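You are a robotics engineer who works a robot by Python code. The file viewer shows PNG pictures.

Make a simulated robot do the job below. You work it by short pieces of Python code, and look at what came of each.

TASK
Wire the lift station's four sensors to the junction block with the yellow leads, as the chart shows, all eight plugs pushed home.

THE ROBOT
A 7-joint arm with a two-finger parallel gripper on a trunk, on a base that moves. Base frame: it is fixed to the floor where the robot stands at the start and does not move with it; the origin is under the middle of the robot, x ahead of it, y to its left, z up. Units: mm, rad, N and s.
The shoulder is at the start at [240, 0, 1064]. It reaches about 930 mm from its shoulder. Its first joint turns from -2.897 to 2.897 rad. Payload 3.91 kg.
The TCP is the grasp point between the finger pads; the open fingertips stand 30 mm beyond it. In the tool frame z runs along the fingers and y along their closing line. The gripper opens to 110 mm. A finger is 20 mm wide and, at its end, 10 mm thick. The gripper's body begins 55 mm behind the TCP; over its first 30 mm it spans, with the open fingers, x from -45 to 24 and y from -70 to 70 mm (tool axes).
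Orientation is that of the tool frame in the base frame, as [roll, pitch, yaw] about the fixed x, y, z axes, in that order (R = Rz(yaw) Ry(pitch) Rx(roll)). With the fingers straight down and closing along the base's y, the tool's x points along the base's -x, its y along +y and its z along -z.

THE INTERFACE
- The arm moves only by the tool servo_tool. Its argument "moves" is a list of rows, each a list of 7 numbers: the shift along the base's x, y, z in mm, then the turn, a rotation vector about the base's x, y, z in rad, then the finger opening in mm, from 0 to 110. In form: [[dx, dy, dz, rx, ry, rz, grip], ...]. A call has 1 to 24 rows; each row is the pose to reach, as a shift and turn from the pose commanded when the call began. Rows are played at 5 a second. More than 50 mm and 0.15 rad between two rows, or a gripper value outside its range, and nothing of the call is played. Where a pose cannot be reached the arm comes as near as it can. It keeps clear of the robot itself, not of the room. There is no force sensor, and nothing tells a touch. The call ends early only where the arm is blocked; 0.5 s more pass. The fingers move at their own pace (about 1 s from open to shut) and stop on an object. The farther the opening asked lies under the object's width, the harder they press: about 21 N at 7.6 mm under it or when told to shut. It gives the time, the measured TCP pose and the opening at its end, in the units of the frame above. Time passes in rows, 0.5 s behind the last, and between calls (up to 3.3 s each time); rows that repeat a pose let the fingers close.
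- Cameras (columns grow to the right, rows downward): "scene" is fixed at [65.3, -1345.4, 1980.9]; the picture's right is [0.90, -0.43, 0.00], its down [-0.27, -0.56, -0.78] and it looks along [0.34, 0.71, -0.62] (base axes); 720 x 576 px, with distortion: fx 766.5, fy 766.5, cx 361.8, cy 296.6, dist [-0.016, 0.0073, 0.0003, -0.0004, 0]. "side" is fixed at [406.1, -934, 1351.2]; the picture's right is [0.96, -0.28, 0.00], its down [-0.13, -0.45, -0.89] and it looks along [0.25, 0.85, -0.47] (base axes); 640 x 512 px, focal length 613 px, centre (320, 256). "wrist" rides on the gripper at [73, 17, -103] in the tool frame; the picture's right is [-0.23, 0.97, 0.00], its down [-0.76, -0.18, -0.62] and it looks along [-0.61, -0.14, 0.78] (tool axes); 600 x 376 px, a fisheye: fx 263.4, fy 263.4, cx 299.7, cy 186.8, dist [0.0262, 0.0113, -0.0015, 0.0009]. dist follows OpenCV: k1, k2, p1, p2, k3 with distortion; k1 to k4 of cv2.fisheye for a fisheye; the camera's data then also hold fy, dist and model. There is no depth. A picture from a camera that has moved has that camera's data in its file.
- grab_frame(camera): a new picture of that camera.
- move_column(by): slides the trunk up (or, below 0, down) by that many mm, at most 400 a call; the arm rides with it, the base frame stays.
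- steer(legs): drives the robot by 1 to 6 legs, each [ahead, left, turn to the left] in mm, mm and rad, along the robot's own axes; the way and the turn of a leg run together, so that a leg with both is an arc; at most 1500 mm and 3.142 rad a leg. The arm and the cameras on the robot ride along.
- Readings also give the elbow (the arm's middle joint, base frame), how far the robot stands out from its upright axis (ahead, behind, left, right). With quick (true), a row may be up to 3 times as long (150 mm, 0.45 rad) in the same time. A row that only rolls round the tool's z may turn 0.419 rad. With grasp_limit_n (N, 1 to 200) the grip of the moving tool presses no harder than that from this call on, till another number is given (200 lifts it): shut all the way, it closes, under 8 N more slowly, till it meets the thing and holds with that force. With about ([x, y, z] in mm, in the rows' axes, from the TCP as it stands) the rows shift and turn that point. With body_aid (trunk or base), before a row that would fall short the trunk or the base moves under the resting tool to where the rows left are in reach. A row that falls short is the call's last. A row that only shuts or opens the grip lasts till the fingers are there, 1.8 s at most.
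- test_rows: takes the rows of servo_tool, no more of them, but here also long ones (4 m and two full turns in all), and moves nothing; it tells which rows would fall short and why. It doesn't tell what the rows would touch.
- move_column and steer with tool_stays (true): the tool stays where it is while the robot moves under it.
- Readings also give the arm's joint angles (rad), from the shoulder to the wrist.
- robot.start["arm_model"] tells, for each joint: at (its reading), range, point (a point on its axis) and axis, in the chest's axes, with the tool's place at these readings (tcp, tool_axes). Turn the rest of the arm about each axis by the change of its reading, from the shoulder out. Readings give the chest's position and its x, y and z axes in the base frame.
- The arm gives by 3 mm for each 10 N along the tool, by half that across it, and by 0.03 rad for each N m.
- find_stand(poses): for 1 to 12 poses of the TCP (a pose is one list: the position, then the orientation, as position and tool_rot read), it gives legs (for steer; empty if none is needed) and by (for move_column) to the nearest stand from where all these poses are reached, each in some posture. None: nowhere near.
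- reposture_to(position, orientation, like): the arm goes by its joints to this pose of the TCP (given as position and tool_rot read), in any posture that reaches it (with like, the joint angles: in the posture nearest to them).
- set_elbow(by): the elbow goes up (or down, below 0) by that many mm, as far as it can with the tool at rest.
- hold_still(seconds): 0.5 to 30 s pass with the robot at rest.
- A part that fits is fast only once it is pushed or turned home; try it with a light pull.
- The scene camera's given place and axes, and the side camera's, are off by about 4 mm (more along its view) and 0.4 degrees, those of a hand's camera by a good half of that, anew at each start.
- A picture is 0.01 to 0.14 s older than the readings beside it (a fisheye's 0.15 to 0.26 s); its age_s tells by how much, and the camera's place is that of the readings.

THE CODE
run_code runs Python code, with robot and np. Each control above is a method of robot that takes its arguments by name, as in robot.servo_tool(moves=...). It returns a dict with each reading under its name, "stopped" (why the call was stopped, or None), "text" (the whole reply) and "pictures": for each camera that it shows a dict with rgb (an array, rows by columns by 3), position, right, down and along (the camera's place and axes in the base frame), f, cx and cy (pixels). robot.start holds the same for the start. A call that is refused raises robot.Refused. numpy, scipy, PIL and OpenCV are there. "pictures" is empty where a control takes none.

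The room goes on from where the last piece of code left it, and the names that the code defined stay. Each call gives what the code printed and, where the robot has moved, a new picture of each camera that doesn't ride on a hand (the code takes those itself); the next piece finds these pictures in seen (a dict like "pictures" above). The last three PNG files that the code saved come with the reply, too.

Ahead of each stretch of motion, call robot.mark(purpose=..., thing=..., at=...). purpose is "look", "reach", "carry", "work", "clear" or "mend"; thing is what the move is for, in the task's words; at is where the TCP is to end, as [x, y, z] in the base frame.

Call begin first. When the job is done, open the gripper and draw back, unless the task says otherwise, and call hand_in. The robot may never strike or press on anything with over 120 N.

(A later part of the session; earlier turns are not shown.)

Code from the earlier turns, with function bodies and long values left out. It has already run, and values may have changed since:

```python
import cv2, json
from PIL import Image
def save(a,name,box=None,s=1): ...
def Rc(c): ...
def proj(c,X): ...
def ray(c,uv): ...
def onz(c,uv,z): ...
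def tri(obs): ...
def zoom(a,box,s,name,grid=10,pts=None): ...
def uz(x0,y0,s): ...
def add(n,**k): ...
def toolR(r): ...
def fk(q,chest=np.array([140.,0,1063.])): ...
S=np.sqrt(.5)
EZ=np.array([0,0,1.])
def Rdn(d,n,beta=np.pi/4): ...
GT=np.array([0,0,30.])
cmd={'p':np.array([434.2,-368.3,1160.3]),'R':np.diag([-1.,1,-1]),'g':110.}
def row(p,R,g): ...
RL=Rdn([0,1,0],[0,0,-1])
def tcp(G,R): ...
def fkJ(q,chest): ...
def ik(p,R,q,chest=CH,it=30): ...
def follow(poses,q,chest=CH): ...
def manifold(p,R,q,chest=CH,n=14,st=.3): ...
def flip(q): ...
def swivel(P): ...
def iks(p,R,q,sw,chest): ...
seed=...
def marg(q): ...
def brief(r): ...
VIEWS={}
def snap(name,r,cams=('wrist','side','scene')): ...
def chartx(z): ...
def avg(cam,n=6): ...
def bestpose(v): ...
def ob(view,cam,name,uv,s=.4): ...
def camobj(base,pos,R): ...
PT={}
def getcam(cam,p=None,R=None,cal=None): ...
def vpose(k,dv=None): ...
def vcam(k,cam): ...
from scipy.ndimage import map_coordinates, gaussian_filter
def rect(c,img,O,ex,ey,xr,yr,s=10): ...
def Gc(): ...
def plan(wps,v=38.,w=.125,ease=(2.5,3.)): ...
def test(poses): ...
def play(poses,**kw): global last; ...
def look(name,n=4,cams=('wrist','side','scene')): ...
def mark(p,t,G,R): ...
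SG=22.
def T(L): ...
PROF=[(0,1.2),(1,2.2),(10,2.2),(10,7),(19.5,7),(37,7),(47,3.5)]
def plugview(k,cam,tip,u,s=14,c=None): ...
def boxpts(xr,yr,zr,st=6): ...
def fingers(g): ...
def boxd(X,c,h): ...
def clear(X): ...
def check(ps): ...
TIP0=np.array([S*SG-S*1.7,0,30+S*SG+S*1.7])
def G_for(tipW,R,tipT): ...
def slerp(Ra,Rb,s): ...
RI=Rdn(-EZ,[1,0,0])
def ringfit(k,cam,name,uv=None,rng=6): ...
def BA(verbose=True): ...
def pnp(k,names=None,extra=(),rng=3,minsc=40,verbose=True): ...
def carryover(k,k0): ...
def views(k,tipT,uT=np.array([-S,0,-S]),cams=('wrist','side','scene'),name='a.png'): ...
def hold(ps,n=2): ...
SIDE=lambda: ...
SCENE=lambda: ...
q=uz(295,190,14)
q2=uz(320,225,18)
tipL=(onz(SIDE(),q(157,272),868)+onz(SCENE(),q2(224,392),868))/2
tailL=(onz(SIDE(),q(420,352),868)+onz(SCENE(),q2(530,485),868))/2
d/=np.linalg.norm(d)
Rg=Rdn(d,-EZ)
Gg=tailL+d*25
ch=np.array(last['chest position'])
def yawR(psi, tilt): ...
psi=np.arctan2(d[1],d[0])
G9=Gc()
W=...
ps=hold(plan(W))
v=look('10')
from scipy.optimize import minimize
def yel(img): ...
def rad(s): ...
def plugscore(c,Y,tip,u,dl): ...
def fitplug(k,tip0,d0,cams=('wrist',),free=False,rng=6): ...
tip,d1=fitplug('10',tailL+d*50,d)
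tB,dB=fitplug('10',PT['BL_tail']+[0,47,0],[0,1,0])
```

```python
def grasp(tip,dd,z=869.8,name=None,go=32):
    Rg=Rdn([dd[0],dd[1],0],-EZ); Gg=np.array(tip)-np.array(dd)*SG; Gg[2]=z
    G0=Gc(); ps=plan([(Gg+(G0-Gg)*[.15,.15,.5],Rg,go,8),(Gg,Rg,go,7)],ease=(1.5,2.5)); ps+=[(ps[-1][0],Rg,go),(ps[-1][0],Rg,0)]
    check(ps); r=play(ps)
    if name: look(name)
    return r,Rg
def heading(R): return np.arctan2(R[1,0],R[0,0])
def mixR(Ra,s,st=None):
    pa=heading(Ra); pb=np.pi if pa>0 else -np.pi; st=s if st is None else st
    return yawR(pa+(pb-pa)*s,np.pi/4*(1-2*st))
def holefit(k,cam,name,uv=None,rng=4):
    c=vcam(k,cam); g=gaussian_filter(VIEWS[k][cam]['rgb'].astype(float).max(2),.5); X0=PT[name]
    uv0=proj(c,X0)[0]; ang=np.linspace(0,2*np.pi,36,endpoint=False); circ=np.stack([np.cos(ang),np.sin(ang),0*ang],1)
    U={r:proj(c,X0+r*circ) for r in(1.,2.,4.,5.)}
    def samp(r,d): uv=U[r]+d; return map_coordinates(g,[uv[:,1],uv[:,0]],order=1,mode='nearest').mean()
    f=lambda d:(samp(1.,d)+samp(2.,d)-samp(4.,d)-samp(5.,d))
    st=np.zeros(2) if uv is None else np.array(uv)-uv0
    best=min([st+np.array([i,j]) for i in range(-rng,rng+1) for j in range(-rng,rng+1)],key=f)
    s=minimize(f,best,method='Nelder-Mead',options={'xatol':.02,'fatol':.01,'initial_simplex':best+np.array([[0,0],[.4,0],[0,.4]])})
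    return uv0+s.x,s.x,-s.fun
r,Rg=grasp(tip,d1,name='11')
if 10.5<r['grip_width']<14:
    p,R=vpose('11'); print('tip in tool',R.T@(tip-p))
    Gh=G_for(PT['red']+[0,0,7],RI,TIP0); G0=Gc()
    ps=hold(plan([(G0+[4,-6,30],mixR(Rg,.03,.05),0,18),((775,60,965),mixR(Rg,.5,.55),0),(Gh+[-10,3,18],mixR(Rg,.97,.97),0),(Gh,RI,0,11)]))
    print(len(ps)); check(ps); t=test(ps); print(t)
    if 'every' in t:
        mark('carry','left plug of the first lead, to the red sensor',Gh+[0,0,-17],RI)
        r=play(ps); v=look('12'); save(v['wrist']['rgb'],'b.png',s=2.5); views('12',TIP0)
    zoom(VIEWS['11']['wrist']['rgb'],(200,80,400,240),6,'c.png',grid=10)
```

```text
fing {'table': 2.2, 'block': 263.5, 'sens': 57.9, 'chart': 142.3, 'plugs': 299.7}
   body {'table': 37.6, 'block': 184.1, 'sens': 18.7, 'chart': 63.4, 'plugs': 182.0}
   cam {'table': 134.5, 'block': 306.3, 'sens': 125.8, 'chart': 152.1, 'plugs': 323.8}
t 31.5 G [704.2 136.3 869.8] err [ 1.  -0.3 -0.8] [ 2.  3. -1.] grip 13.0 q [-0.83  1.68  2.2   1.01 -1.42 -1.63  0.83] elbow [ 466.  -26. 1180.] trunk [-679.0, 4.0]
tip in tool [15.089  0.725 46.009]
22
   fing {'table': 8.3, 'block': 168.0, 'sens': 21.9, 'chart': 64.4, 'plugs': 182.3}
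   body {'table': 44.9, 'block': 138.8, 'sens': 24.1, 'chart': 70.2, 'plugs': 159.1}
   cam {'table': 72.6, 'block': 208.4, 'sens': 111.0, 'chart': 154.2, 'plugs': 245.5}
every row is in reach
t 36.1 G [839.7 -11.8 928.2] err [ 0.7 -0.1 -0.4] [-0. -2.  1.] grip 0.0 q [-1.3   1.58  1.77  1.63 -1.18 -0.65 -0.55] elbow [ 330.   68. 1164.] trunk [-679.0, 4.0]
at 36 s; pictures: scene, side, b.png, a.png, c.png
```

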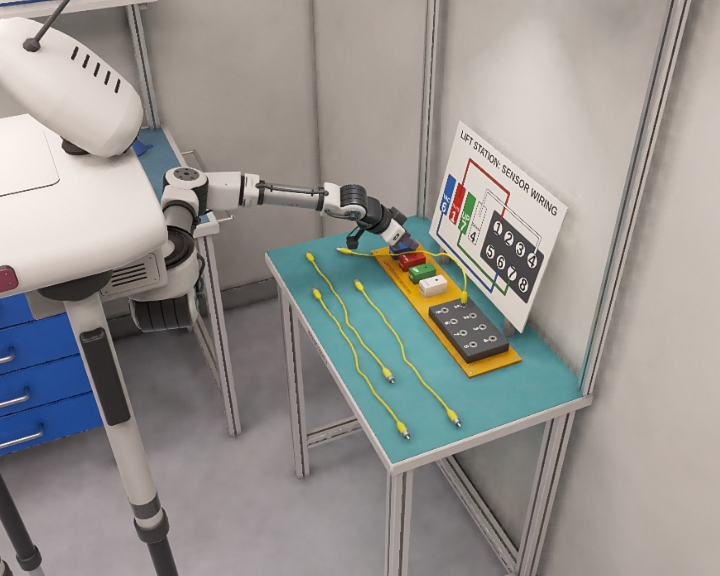

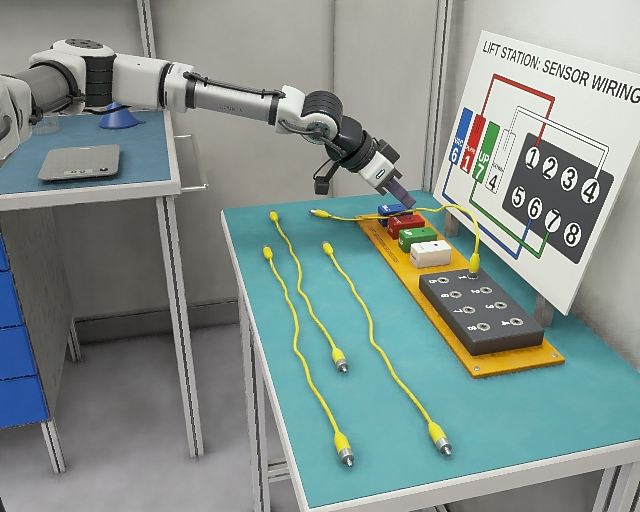

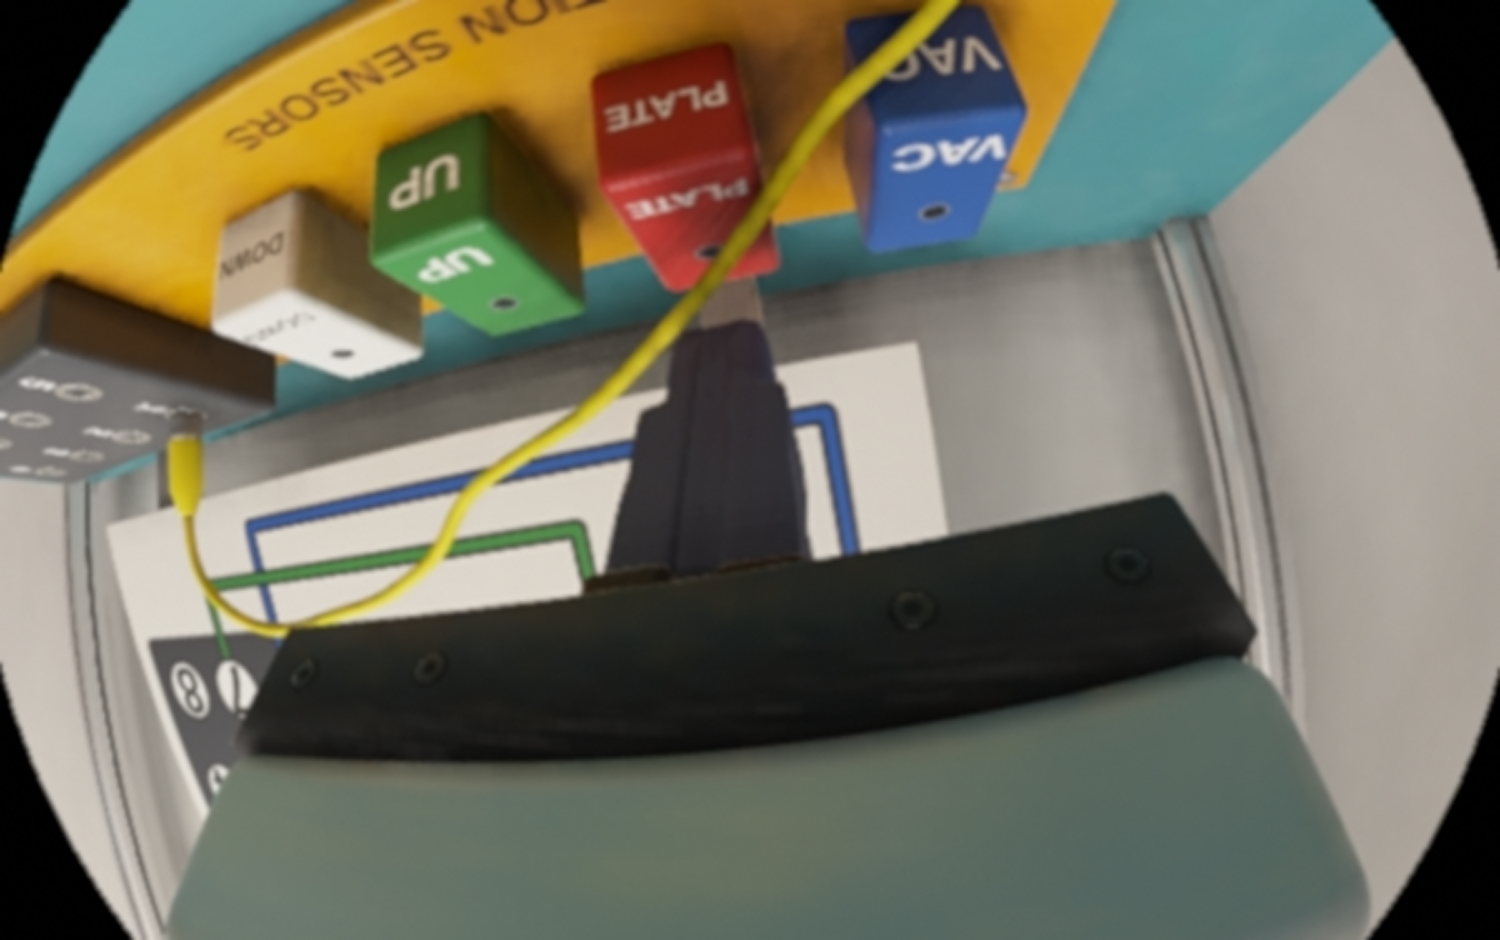

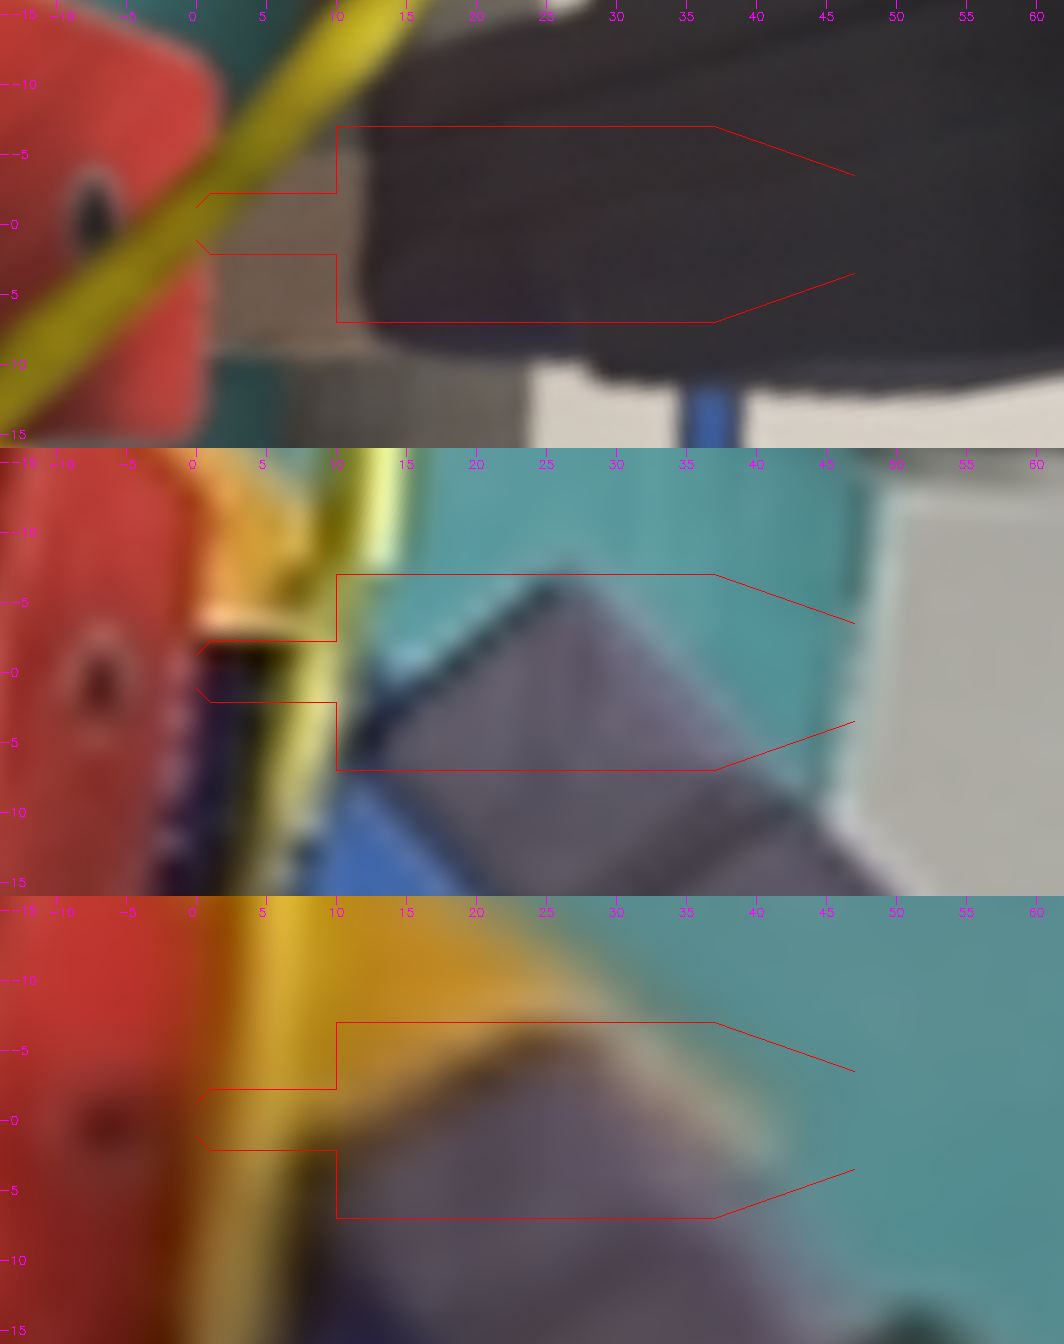

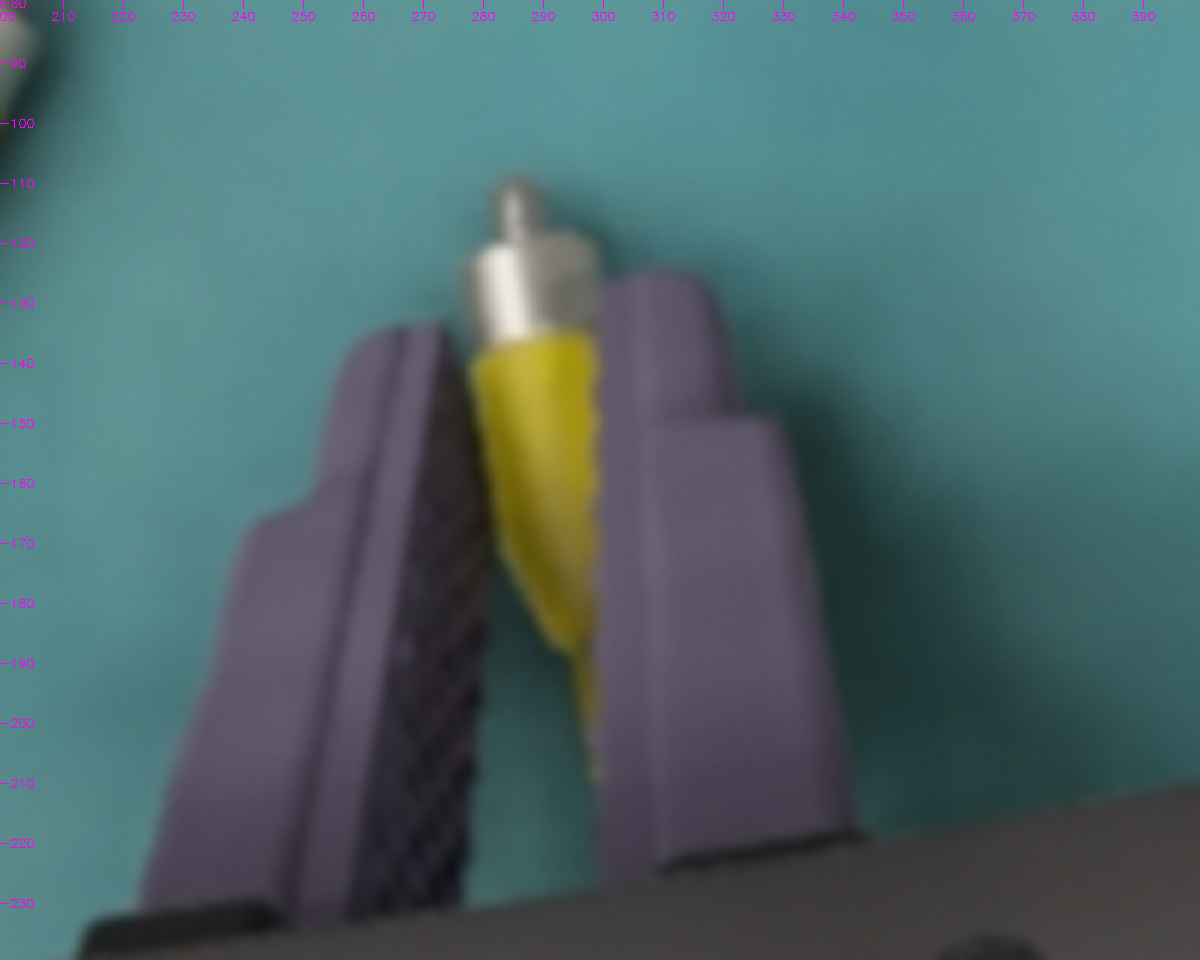

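```python
def fingerlines(k,cam,b,box,s):
    p,R=vpose(k); c=vcam(k,cam); g=VIEWS[k]['g']/2+.9
    for y in(-g,g,-g-10,g+10):
        X=np.array([[-10,y,5],[-10,y,29.6],[10,y,29.6],[10,y,5]])@R.T+p
        uv=(proj(c,X)-box[:2]+.5)*s-.5; cv2.polylines(b,[uv.astype(np.int32)],False,(255,0,0),1)
    return b
L=[]
for k in('10','11','12'):
    box=np.array((298,188,340,222)); b=zoom(VIEWS[k]['side']['rgb'],box,14,None)
    if k!='12': b=fingerlines(k,'side',b,box,14)
    box=np.array((324,226,366,260)); b2=zoom(VIEWS[k]['scene']['rgb'],box,14,None)
    if k!='12': b2=fingerlines(k,'scene',b2,box,14)
    L.append(np.hstack([b,b2]))
Image.fromarray(np.vstack(L)).save('a.png')
box=np.array((400,325,442,365)); fb=fingerlines('4','side',zoom(VIEWS['4']['side']['rgb'],box,16,None),box,16); Image.fromarray(fb).save('b.png')
for k in('4','11'): print(k,VIEWS[k]['pb']-VIEWS[k]['pc'],VIEWS[k]['g'],VIEWS[k]['pc']+VIEWS[k]['Rc']@GT)
v=VIEWS['12']
for n in('blue','green','white'): print(n,holefit('12','wrist',n))
print(ringfit('12','wrist','5',rng=3))
```

```text
4 [-0.216  0.077 -0.198] 12.5 [ 717.482 -338.613  869.5  ]
11 [-0.622 -0.474 -1.281] 13.0 [704.184 136.278 869.8  ]
blue (array([373.286,  84.453]), array([-1.279, -0.593]), np.float64(149.3639622755925))
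green (array([201.346, 120.836]), array([-0.857, -0.508]), np.float64(108.20477786910985))
white (array([136.675, 141.139]), array([-0.412, -0.294]), np.float64(134.00228135223324))
(array([ 30.902, 156.585]), array([ 0.428, -0.338]), np.float64(35.59020908024087))
at 36 s; pictures: a.png, b.png
```

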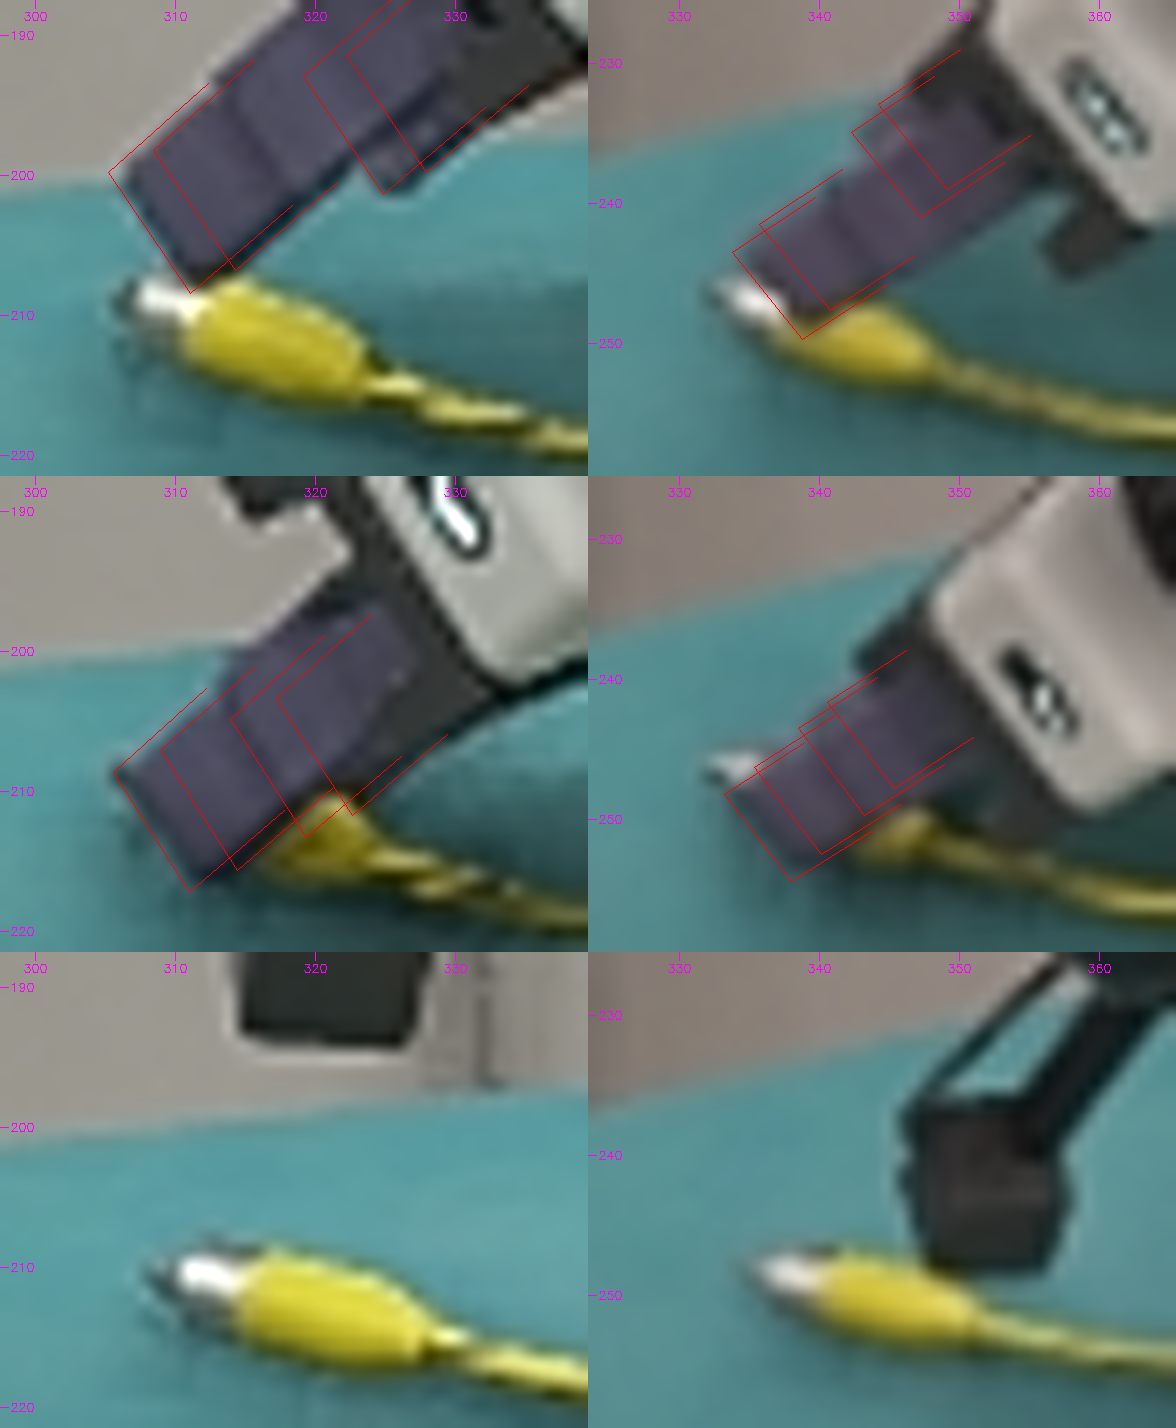

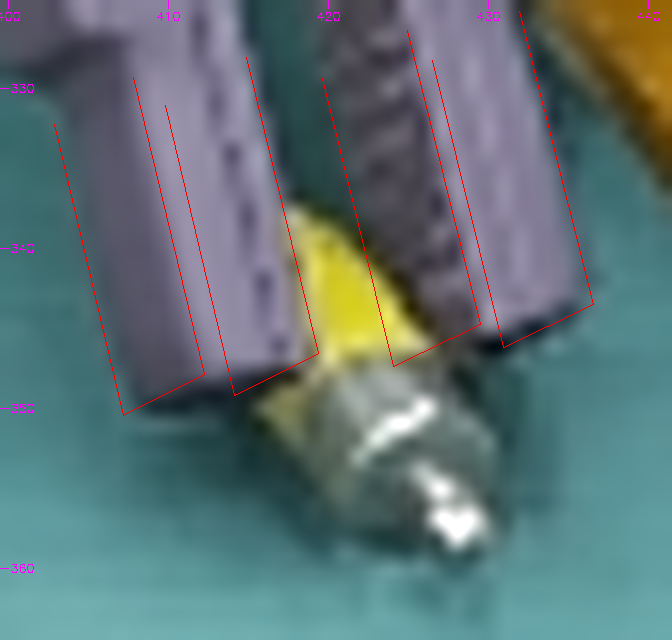

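```python
for n in('blue','green','white'): ob('12','wrist',n,holefit('12','wrist',n)[0],.2)
q=uz(298,188,14); t0_=onz(SIDE(),q(147,1277-952),868); t1_=onz(SIDE(),q(430,1342-952),868); d=(t0_-t1_)/np.linalg.norm(t0_-t1_); print(t0_,t1_)
tip,d1=fitplug('12',t1_+d*47,d,('side','scene'))
def approach(tip,dd,via,h=25,go=32):
    Rg=Rdn([dd[0],dd[1],0],-EZ); Gg=np.array(tip)-np.array(dd)*SG; Gg[2]=869.8
    return hold(plan(via(Rg,Gg)+[(Gg+[0,0,h+25]-dd*10,Rg,go),(Gg+[0,0,h]-dd*5,Rg,go,14)])),Rg,Gg
G0=Gc()
ps,Rg,Gg=approach(tip,d1,lambda Rg,Gg:[(G0+[-18,6,22],mixR(Rg,.96),32,20),((765,70,965),mixR(Rg,.5,.5),32)])
print(len(ps)); check(ps); t=test(ps); print(t)
if 'every' in t:
    mark('mend','left plug of the first lead, which slipped out',Gg,Rg)
    r=play(ps); v=look('13'); tip,d1=fitplug('13',tip,d1); fitplug('13',tip,d1,('wrist','side'),True)
    Image.fromarray(np.vstack([plugview('13',c,tip,-d1) for c in('wrist','side','scene')])).save('a.png')
    save(v['wrist']['rgb'],'b.png',s=2)
```

```text
[691.9   138.633 868.   ] [723.566 106.141 868.   ]
plug tip [692.7 142.2 868. ] heading 131.8 pitch 0.0 score 31
22
   fing {'table': 27.2, 'block': 161.6, 'sens': 27.6, 'chart': 69.3, 'plugs': 175.1}
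   body {'table': 62.6, 'block': 144.2, 'sens': 29.5, 'chart': 44.7, 'plugs': 164.0}
   cam {'table': 80.3, 'block': 213.6, 'sens': 118.1, 'chart': 146.2, 'plugs': 249.9}
every row is in reach
t 41.2 G [710.7 122.1 894.8] err [-0.2  0.9  0.5] [-4. -1. -0.] grip 32.1 q [-0.76  1.64  2.15  0.84 -1.46 -1.74  0.81] elbow [ 484.  -46. 1175.] trunk [-685.0, -3.0]
plug tip [694.7 145.5 868. ] heading 131.4 pitch 0.0 score 83
plug tip [694.2 145.9 867.7] heading 131.1 pitch 2.9 score 101
at 41 s; pictures: scene, side, a.png, b.png
```

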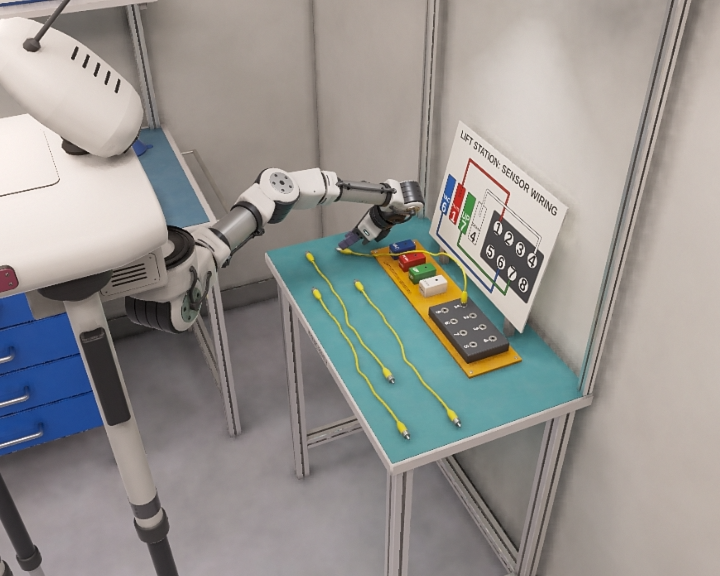

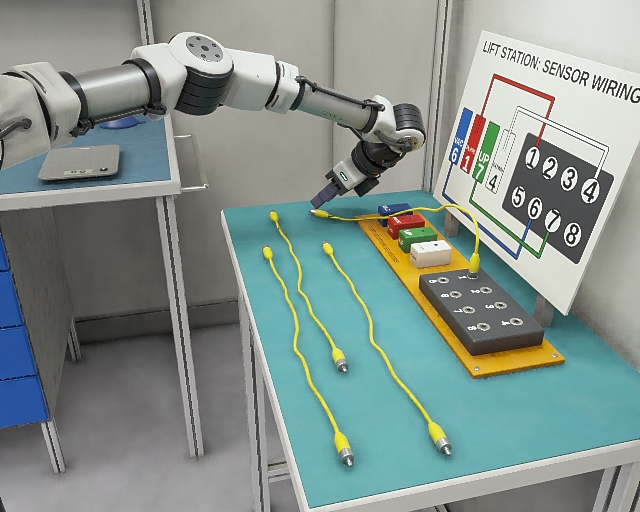

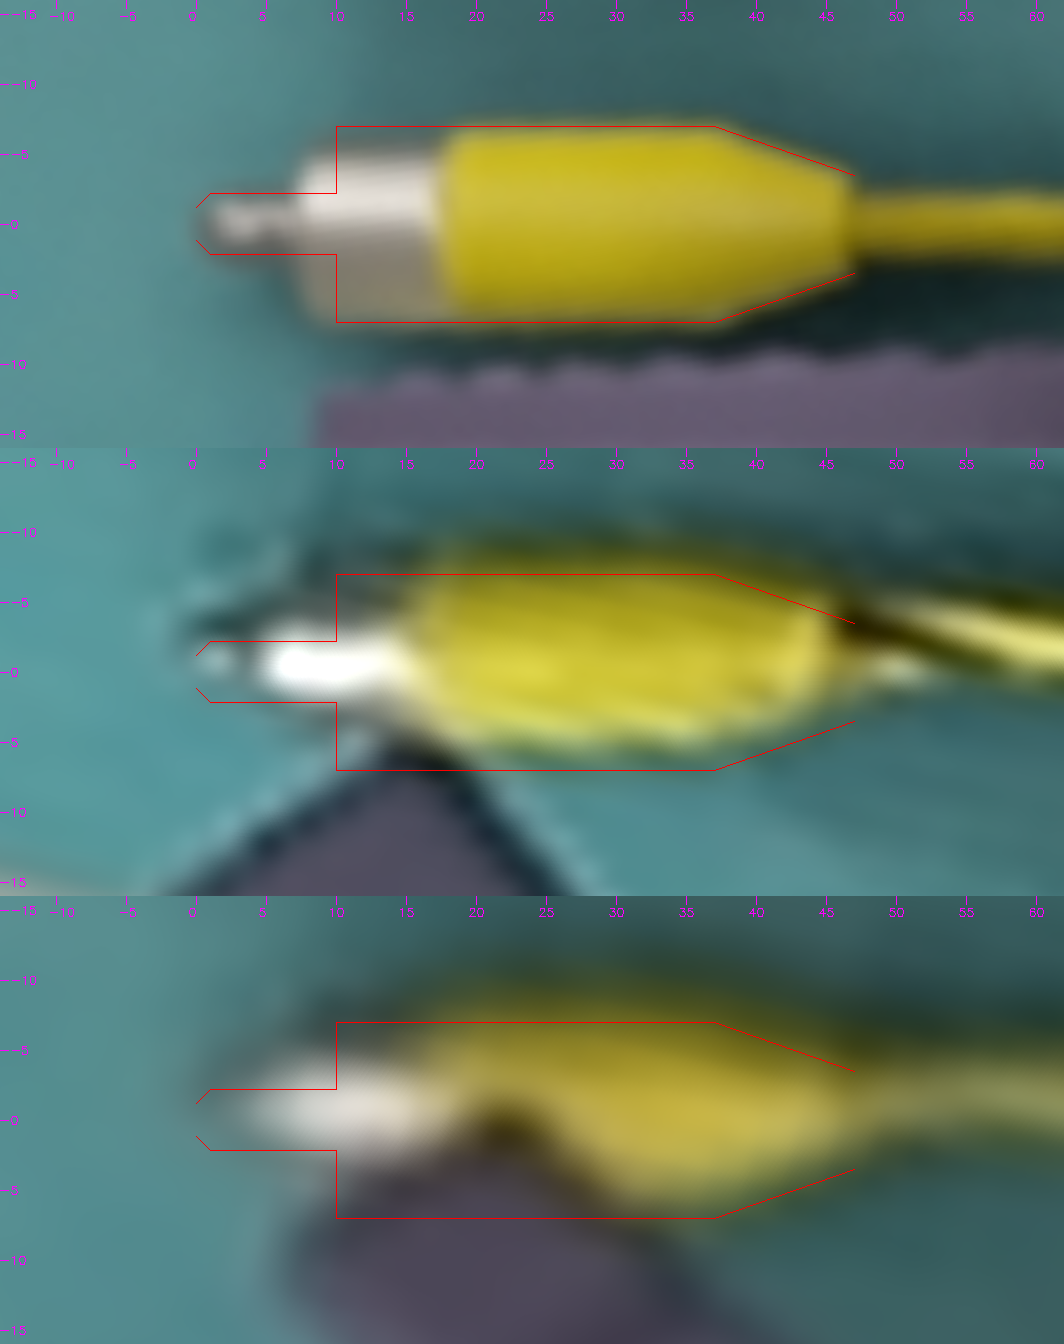

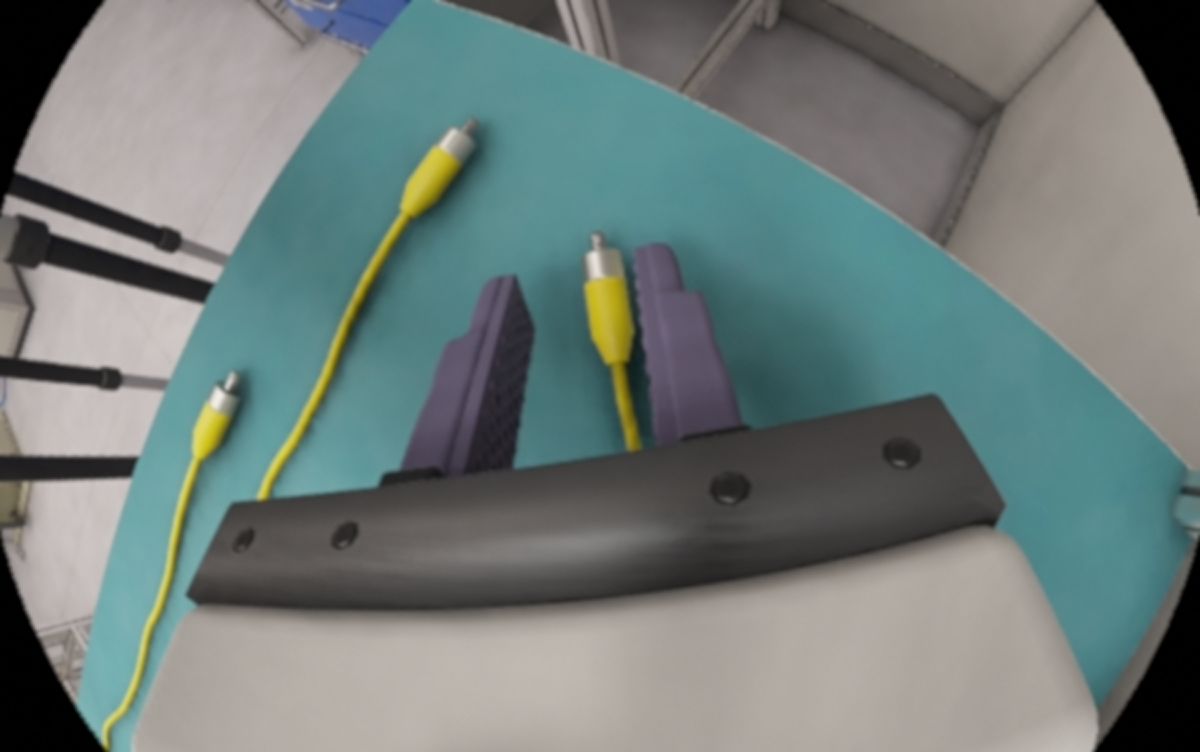

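```python
SG=21.
r,Rg=grasp(tip,d1,z=868.2,name='14')
print(VIEWS['14']['pb']-cmd['p'])
G0=Gc()
ps=plan([(G0+[0,0,18],Rg,0,7)],ease=(2,1)); r=play(ps); v=look('15')
Image.fromarray(np.hstack([zoom(VIEWS[k]['wrist']['rgb'],(250,95,330,215),6,None) for k in('4','11','14','15')])).save('a.png')
L=[]
for k in('14','15'):
    box=np.array((298,188,340,222)); b=fingerlines(k,'side',zoom(VIEWS[k]['side']['rgb'],box,14,None),box,14)
    box=np.array((324,226,366,260)); b2=fingerlines(k,'scene',zoom(VIEWS[k]['scene']['rgb'],box,14,None),box,14)
    L.append(np.hstack([b,b2]))
Image.fromarray(np.vstack(L)).save('b.png')
```

```text
fing {'table': 0.6, 'block': 257.1, 'sens': 53.7, 'chart': 133.1, 'plugs': 291.2}
   body {'table': 36.0, 'block': 188.4, 'sens': 15.5, 'chart': 42.4, 'plugs': 181.6}
   cam {'table': 132.9, 'block': 304.6, 'sens': 122.7, 'chart': 143.2, 'plugs': 319.7}
t 43.3 G [708.6 129.8 868.2] err [ 0.1 -0.5  0.1] [-2. -0. -2.] grip 12.8 q [-0.75  1.61  2.19  0.8  -1.46 -1.69  0.82] elbow [ 483.  -47. 1162.] trunk [-685.0, -3.0]
[ 0.322  0.212 -0.076]
t 44.5 G [708.6 129.8 886.2] err [-0.3 -0.8 -1.2] [-2. -0. -2.] grip 12.8 q [-0.76  1.64  2.17  0.83 -1.46 -1.71  0.82] elbow [ 479.  -44. 1173.] trunk [-685.0, -3.0]
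at 45 s; pictures: scene, side, a.png, b.png
```

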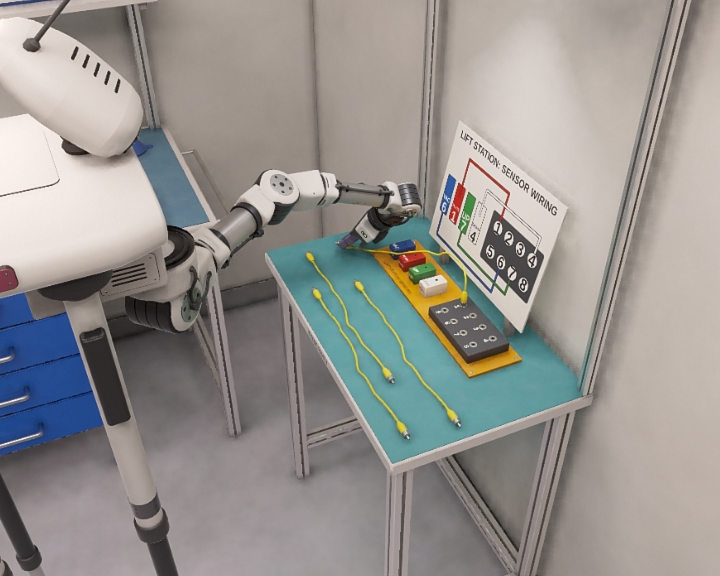

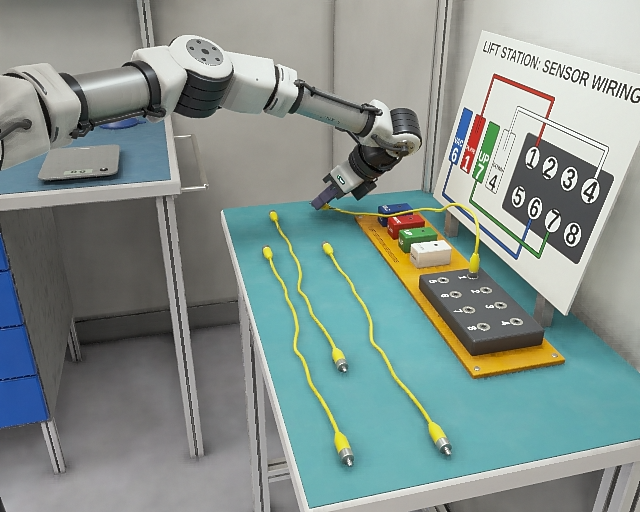

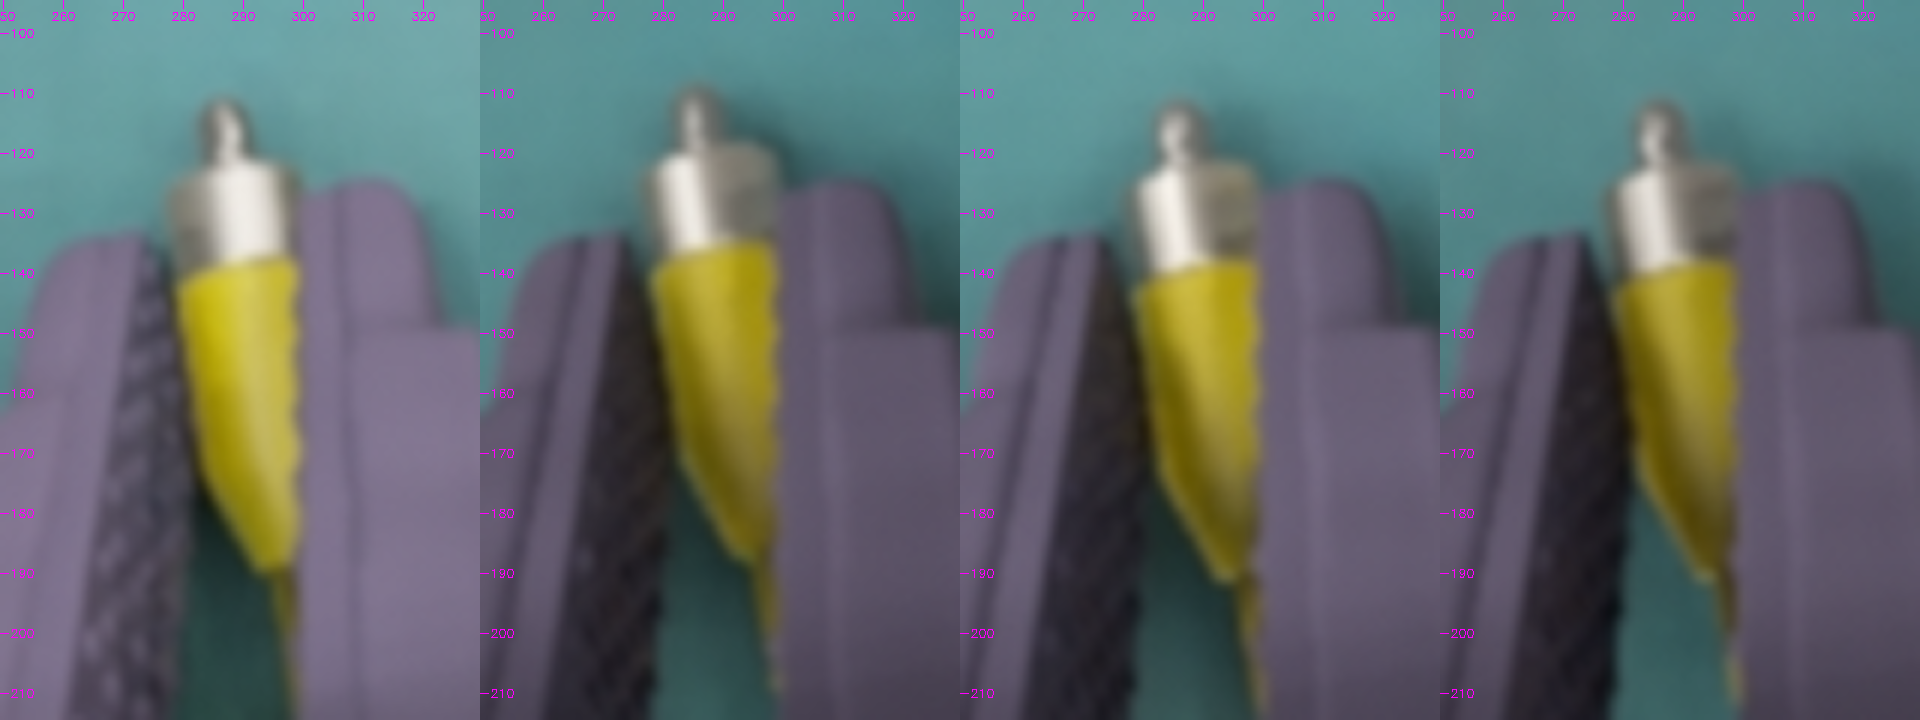

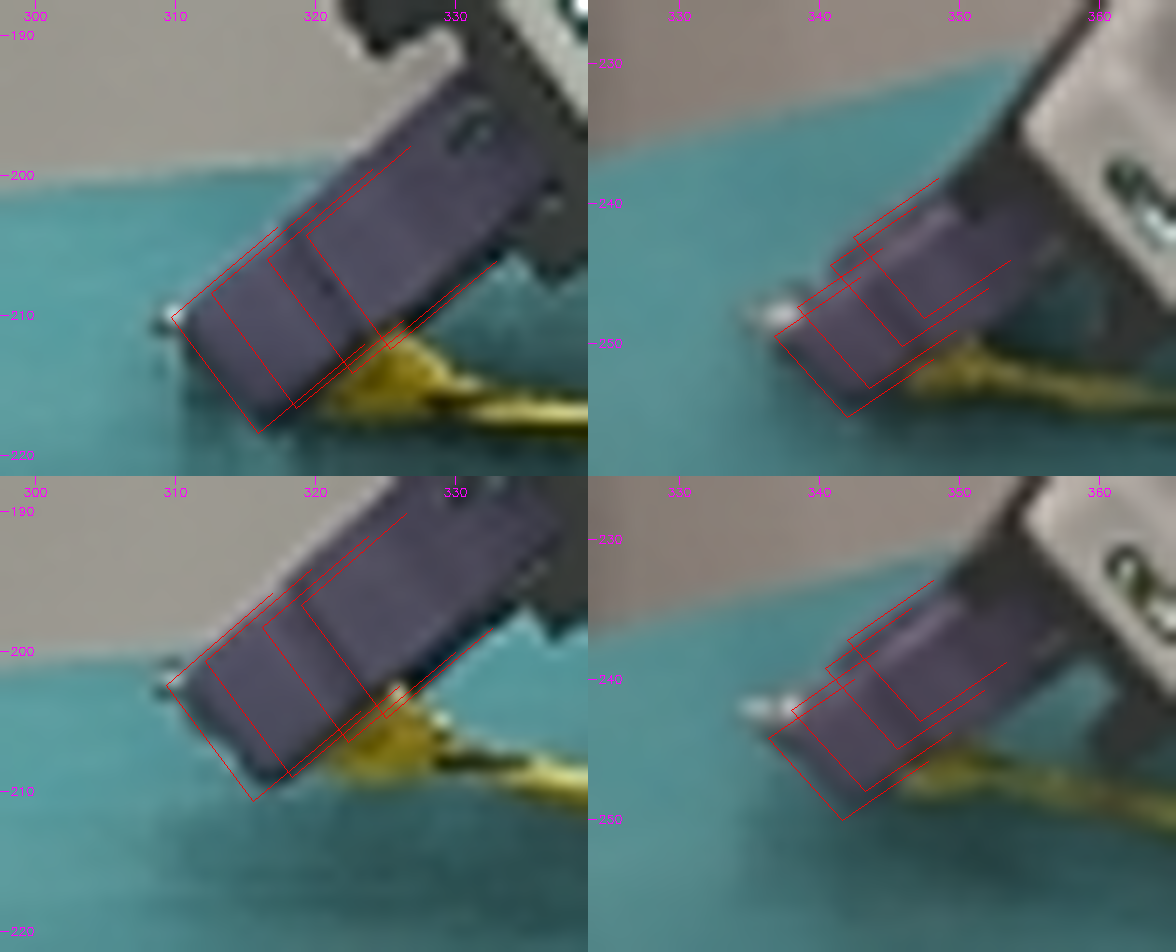

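```python
G0=Gc()
W=[((716,120,935),mixR(Rg,.15,.18),0,25),((755,75,1015),mixR(Rg,.6,.62),0,25)]
ps=plan(W,w=.11); print(len(ps)); check(ps); t=test(ps); print(t)
mark('carry','left plug of the first lead, to the red sensor',Gh+[0,0,-17],RI)
r=play(ps); v=look('16')
Image.fromarray(np.hstack([zoom(VIEWS[k]['wrist']['rgb'],(250,95,330,215),6,None) for k in('15','16')])).save('a.png')
Image.fromarray(np.hstack([zoom(v['side']['rgb'],(290,80,520,300),4,None,0),zoom(v['scene']['rgb'],(310,110,510,330),4,None,0)])).save('b.png')
```

```text
13
   fing {'table': 24.4, 'block': 268.6, 'sens': 69.0, 'chart': 145.2, 'plugs': 296.7}
   body {'table': 62.2, 'block': 197.5, 'sens': 34.3, 'chart': 49.9, 'plugs': 203.4}
   cam {'table': 157.5, 'block': 319.7, 'sens': 144.3, 'chart': 151.0, 'plugs': 331.9}
every row is in reach
t 47.6 G [ 755.   75. 1015.] err [ 0.1 -1.9 -0.1] [ 2.  2. -0.] grip 12.8 q [-1.22  1.79  1.67  1.22 -1.87 -1.38  0.36] elbow [ 351.   51. 1243.] trunk [-685.0, -3.0]
at 48 s; pictures: scene, side, a.png, b.png
```

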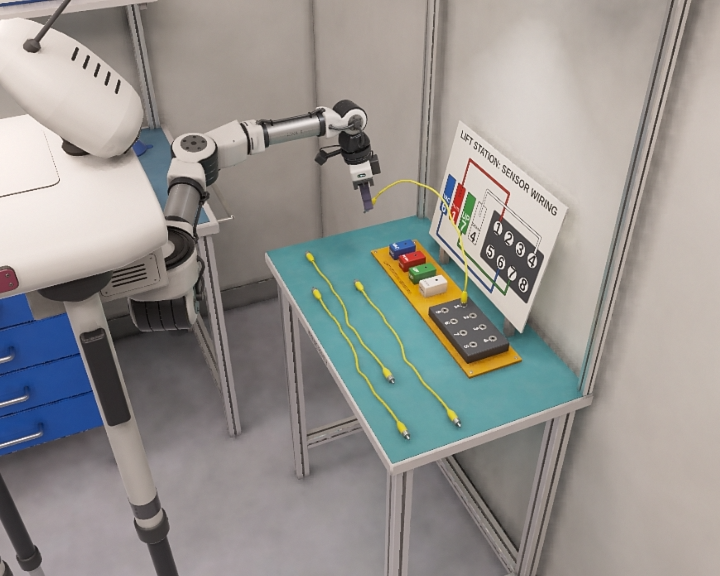

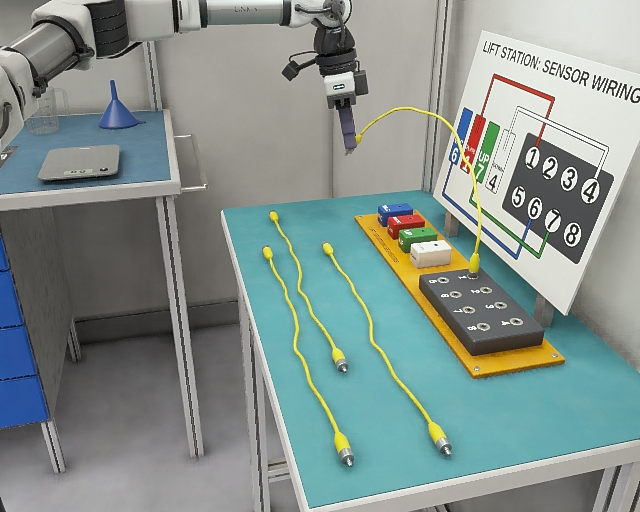

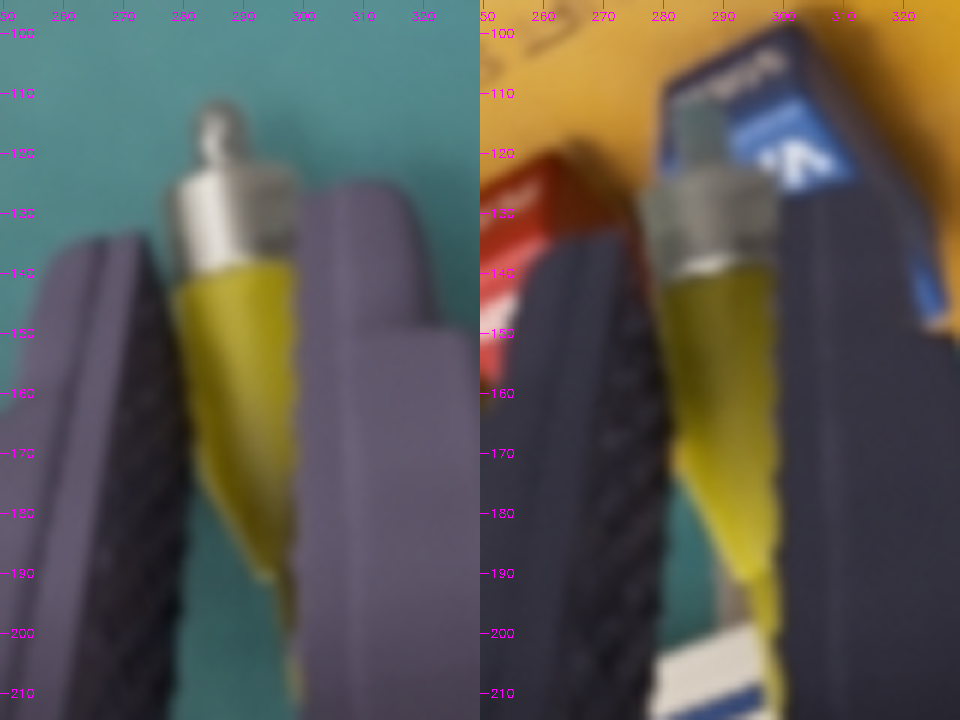

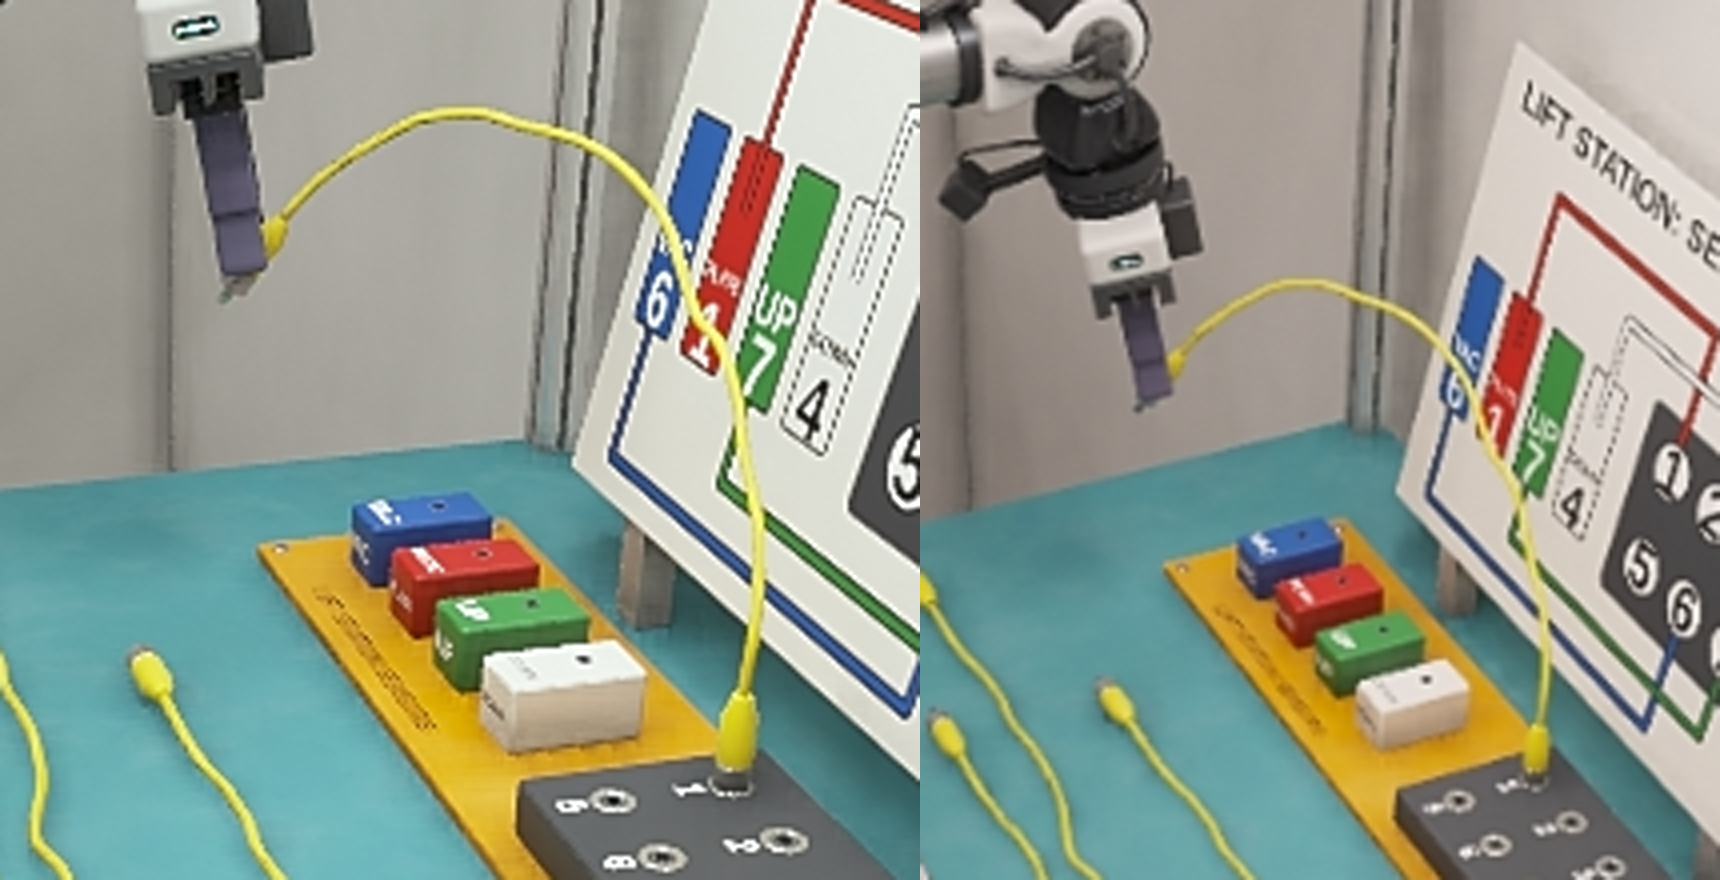

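```python
p,R=vpose('16')
def toolview(k,cam,s=14):
    p,R=vpose(k); c=vcam(k,cam)
    O=p+R@GT; u=R@np.array([-S,0,-S]); n=R@np.array([-S,0,S])
    b=rect(c,VIEWS[k][cam]['rgb'],O,n,-u,(-35,25),(-45,35),s)
    g=VIEWS[k]['g']/2+.9; sg=np.sign((c['position']-p)@R[:,1])
    for y in(sg*(g+10),-sg*g):
        X=np.array([[-10,y,0],[-10,y,29.6],[10,y,29.6],[10,y,0]])@R.T+p; D=X-c['position']; t=((O-c['position'])@R[:,1])/(D@R[:,1]); Y=c['position']+D*t[:,None]-O
        cv2.polylines(b,[np.stack([(Y@n+35)*s,(Y@-u+45)*s],1).astype(np.int32)],False,(0,255,255),1)
    for sg in(-1,1): cv2.polylines(b,[np.array([[(1.7+sg*y+35)*s,(22-x+45)*s] for x,y in PROF],np.int32)],False,(255,0,0),1)
    return b
Image.fromarray(np.hstack([toolview('16','side'),toolview('6','side')])).save('a.png')
```

```text
at 48 s; pictures: a.png
```

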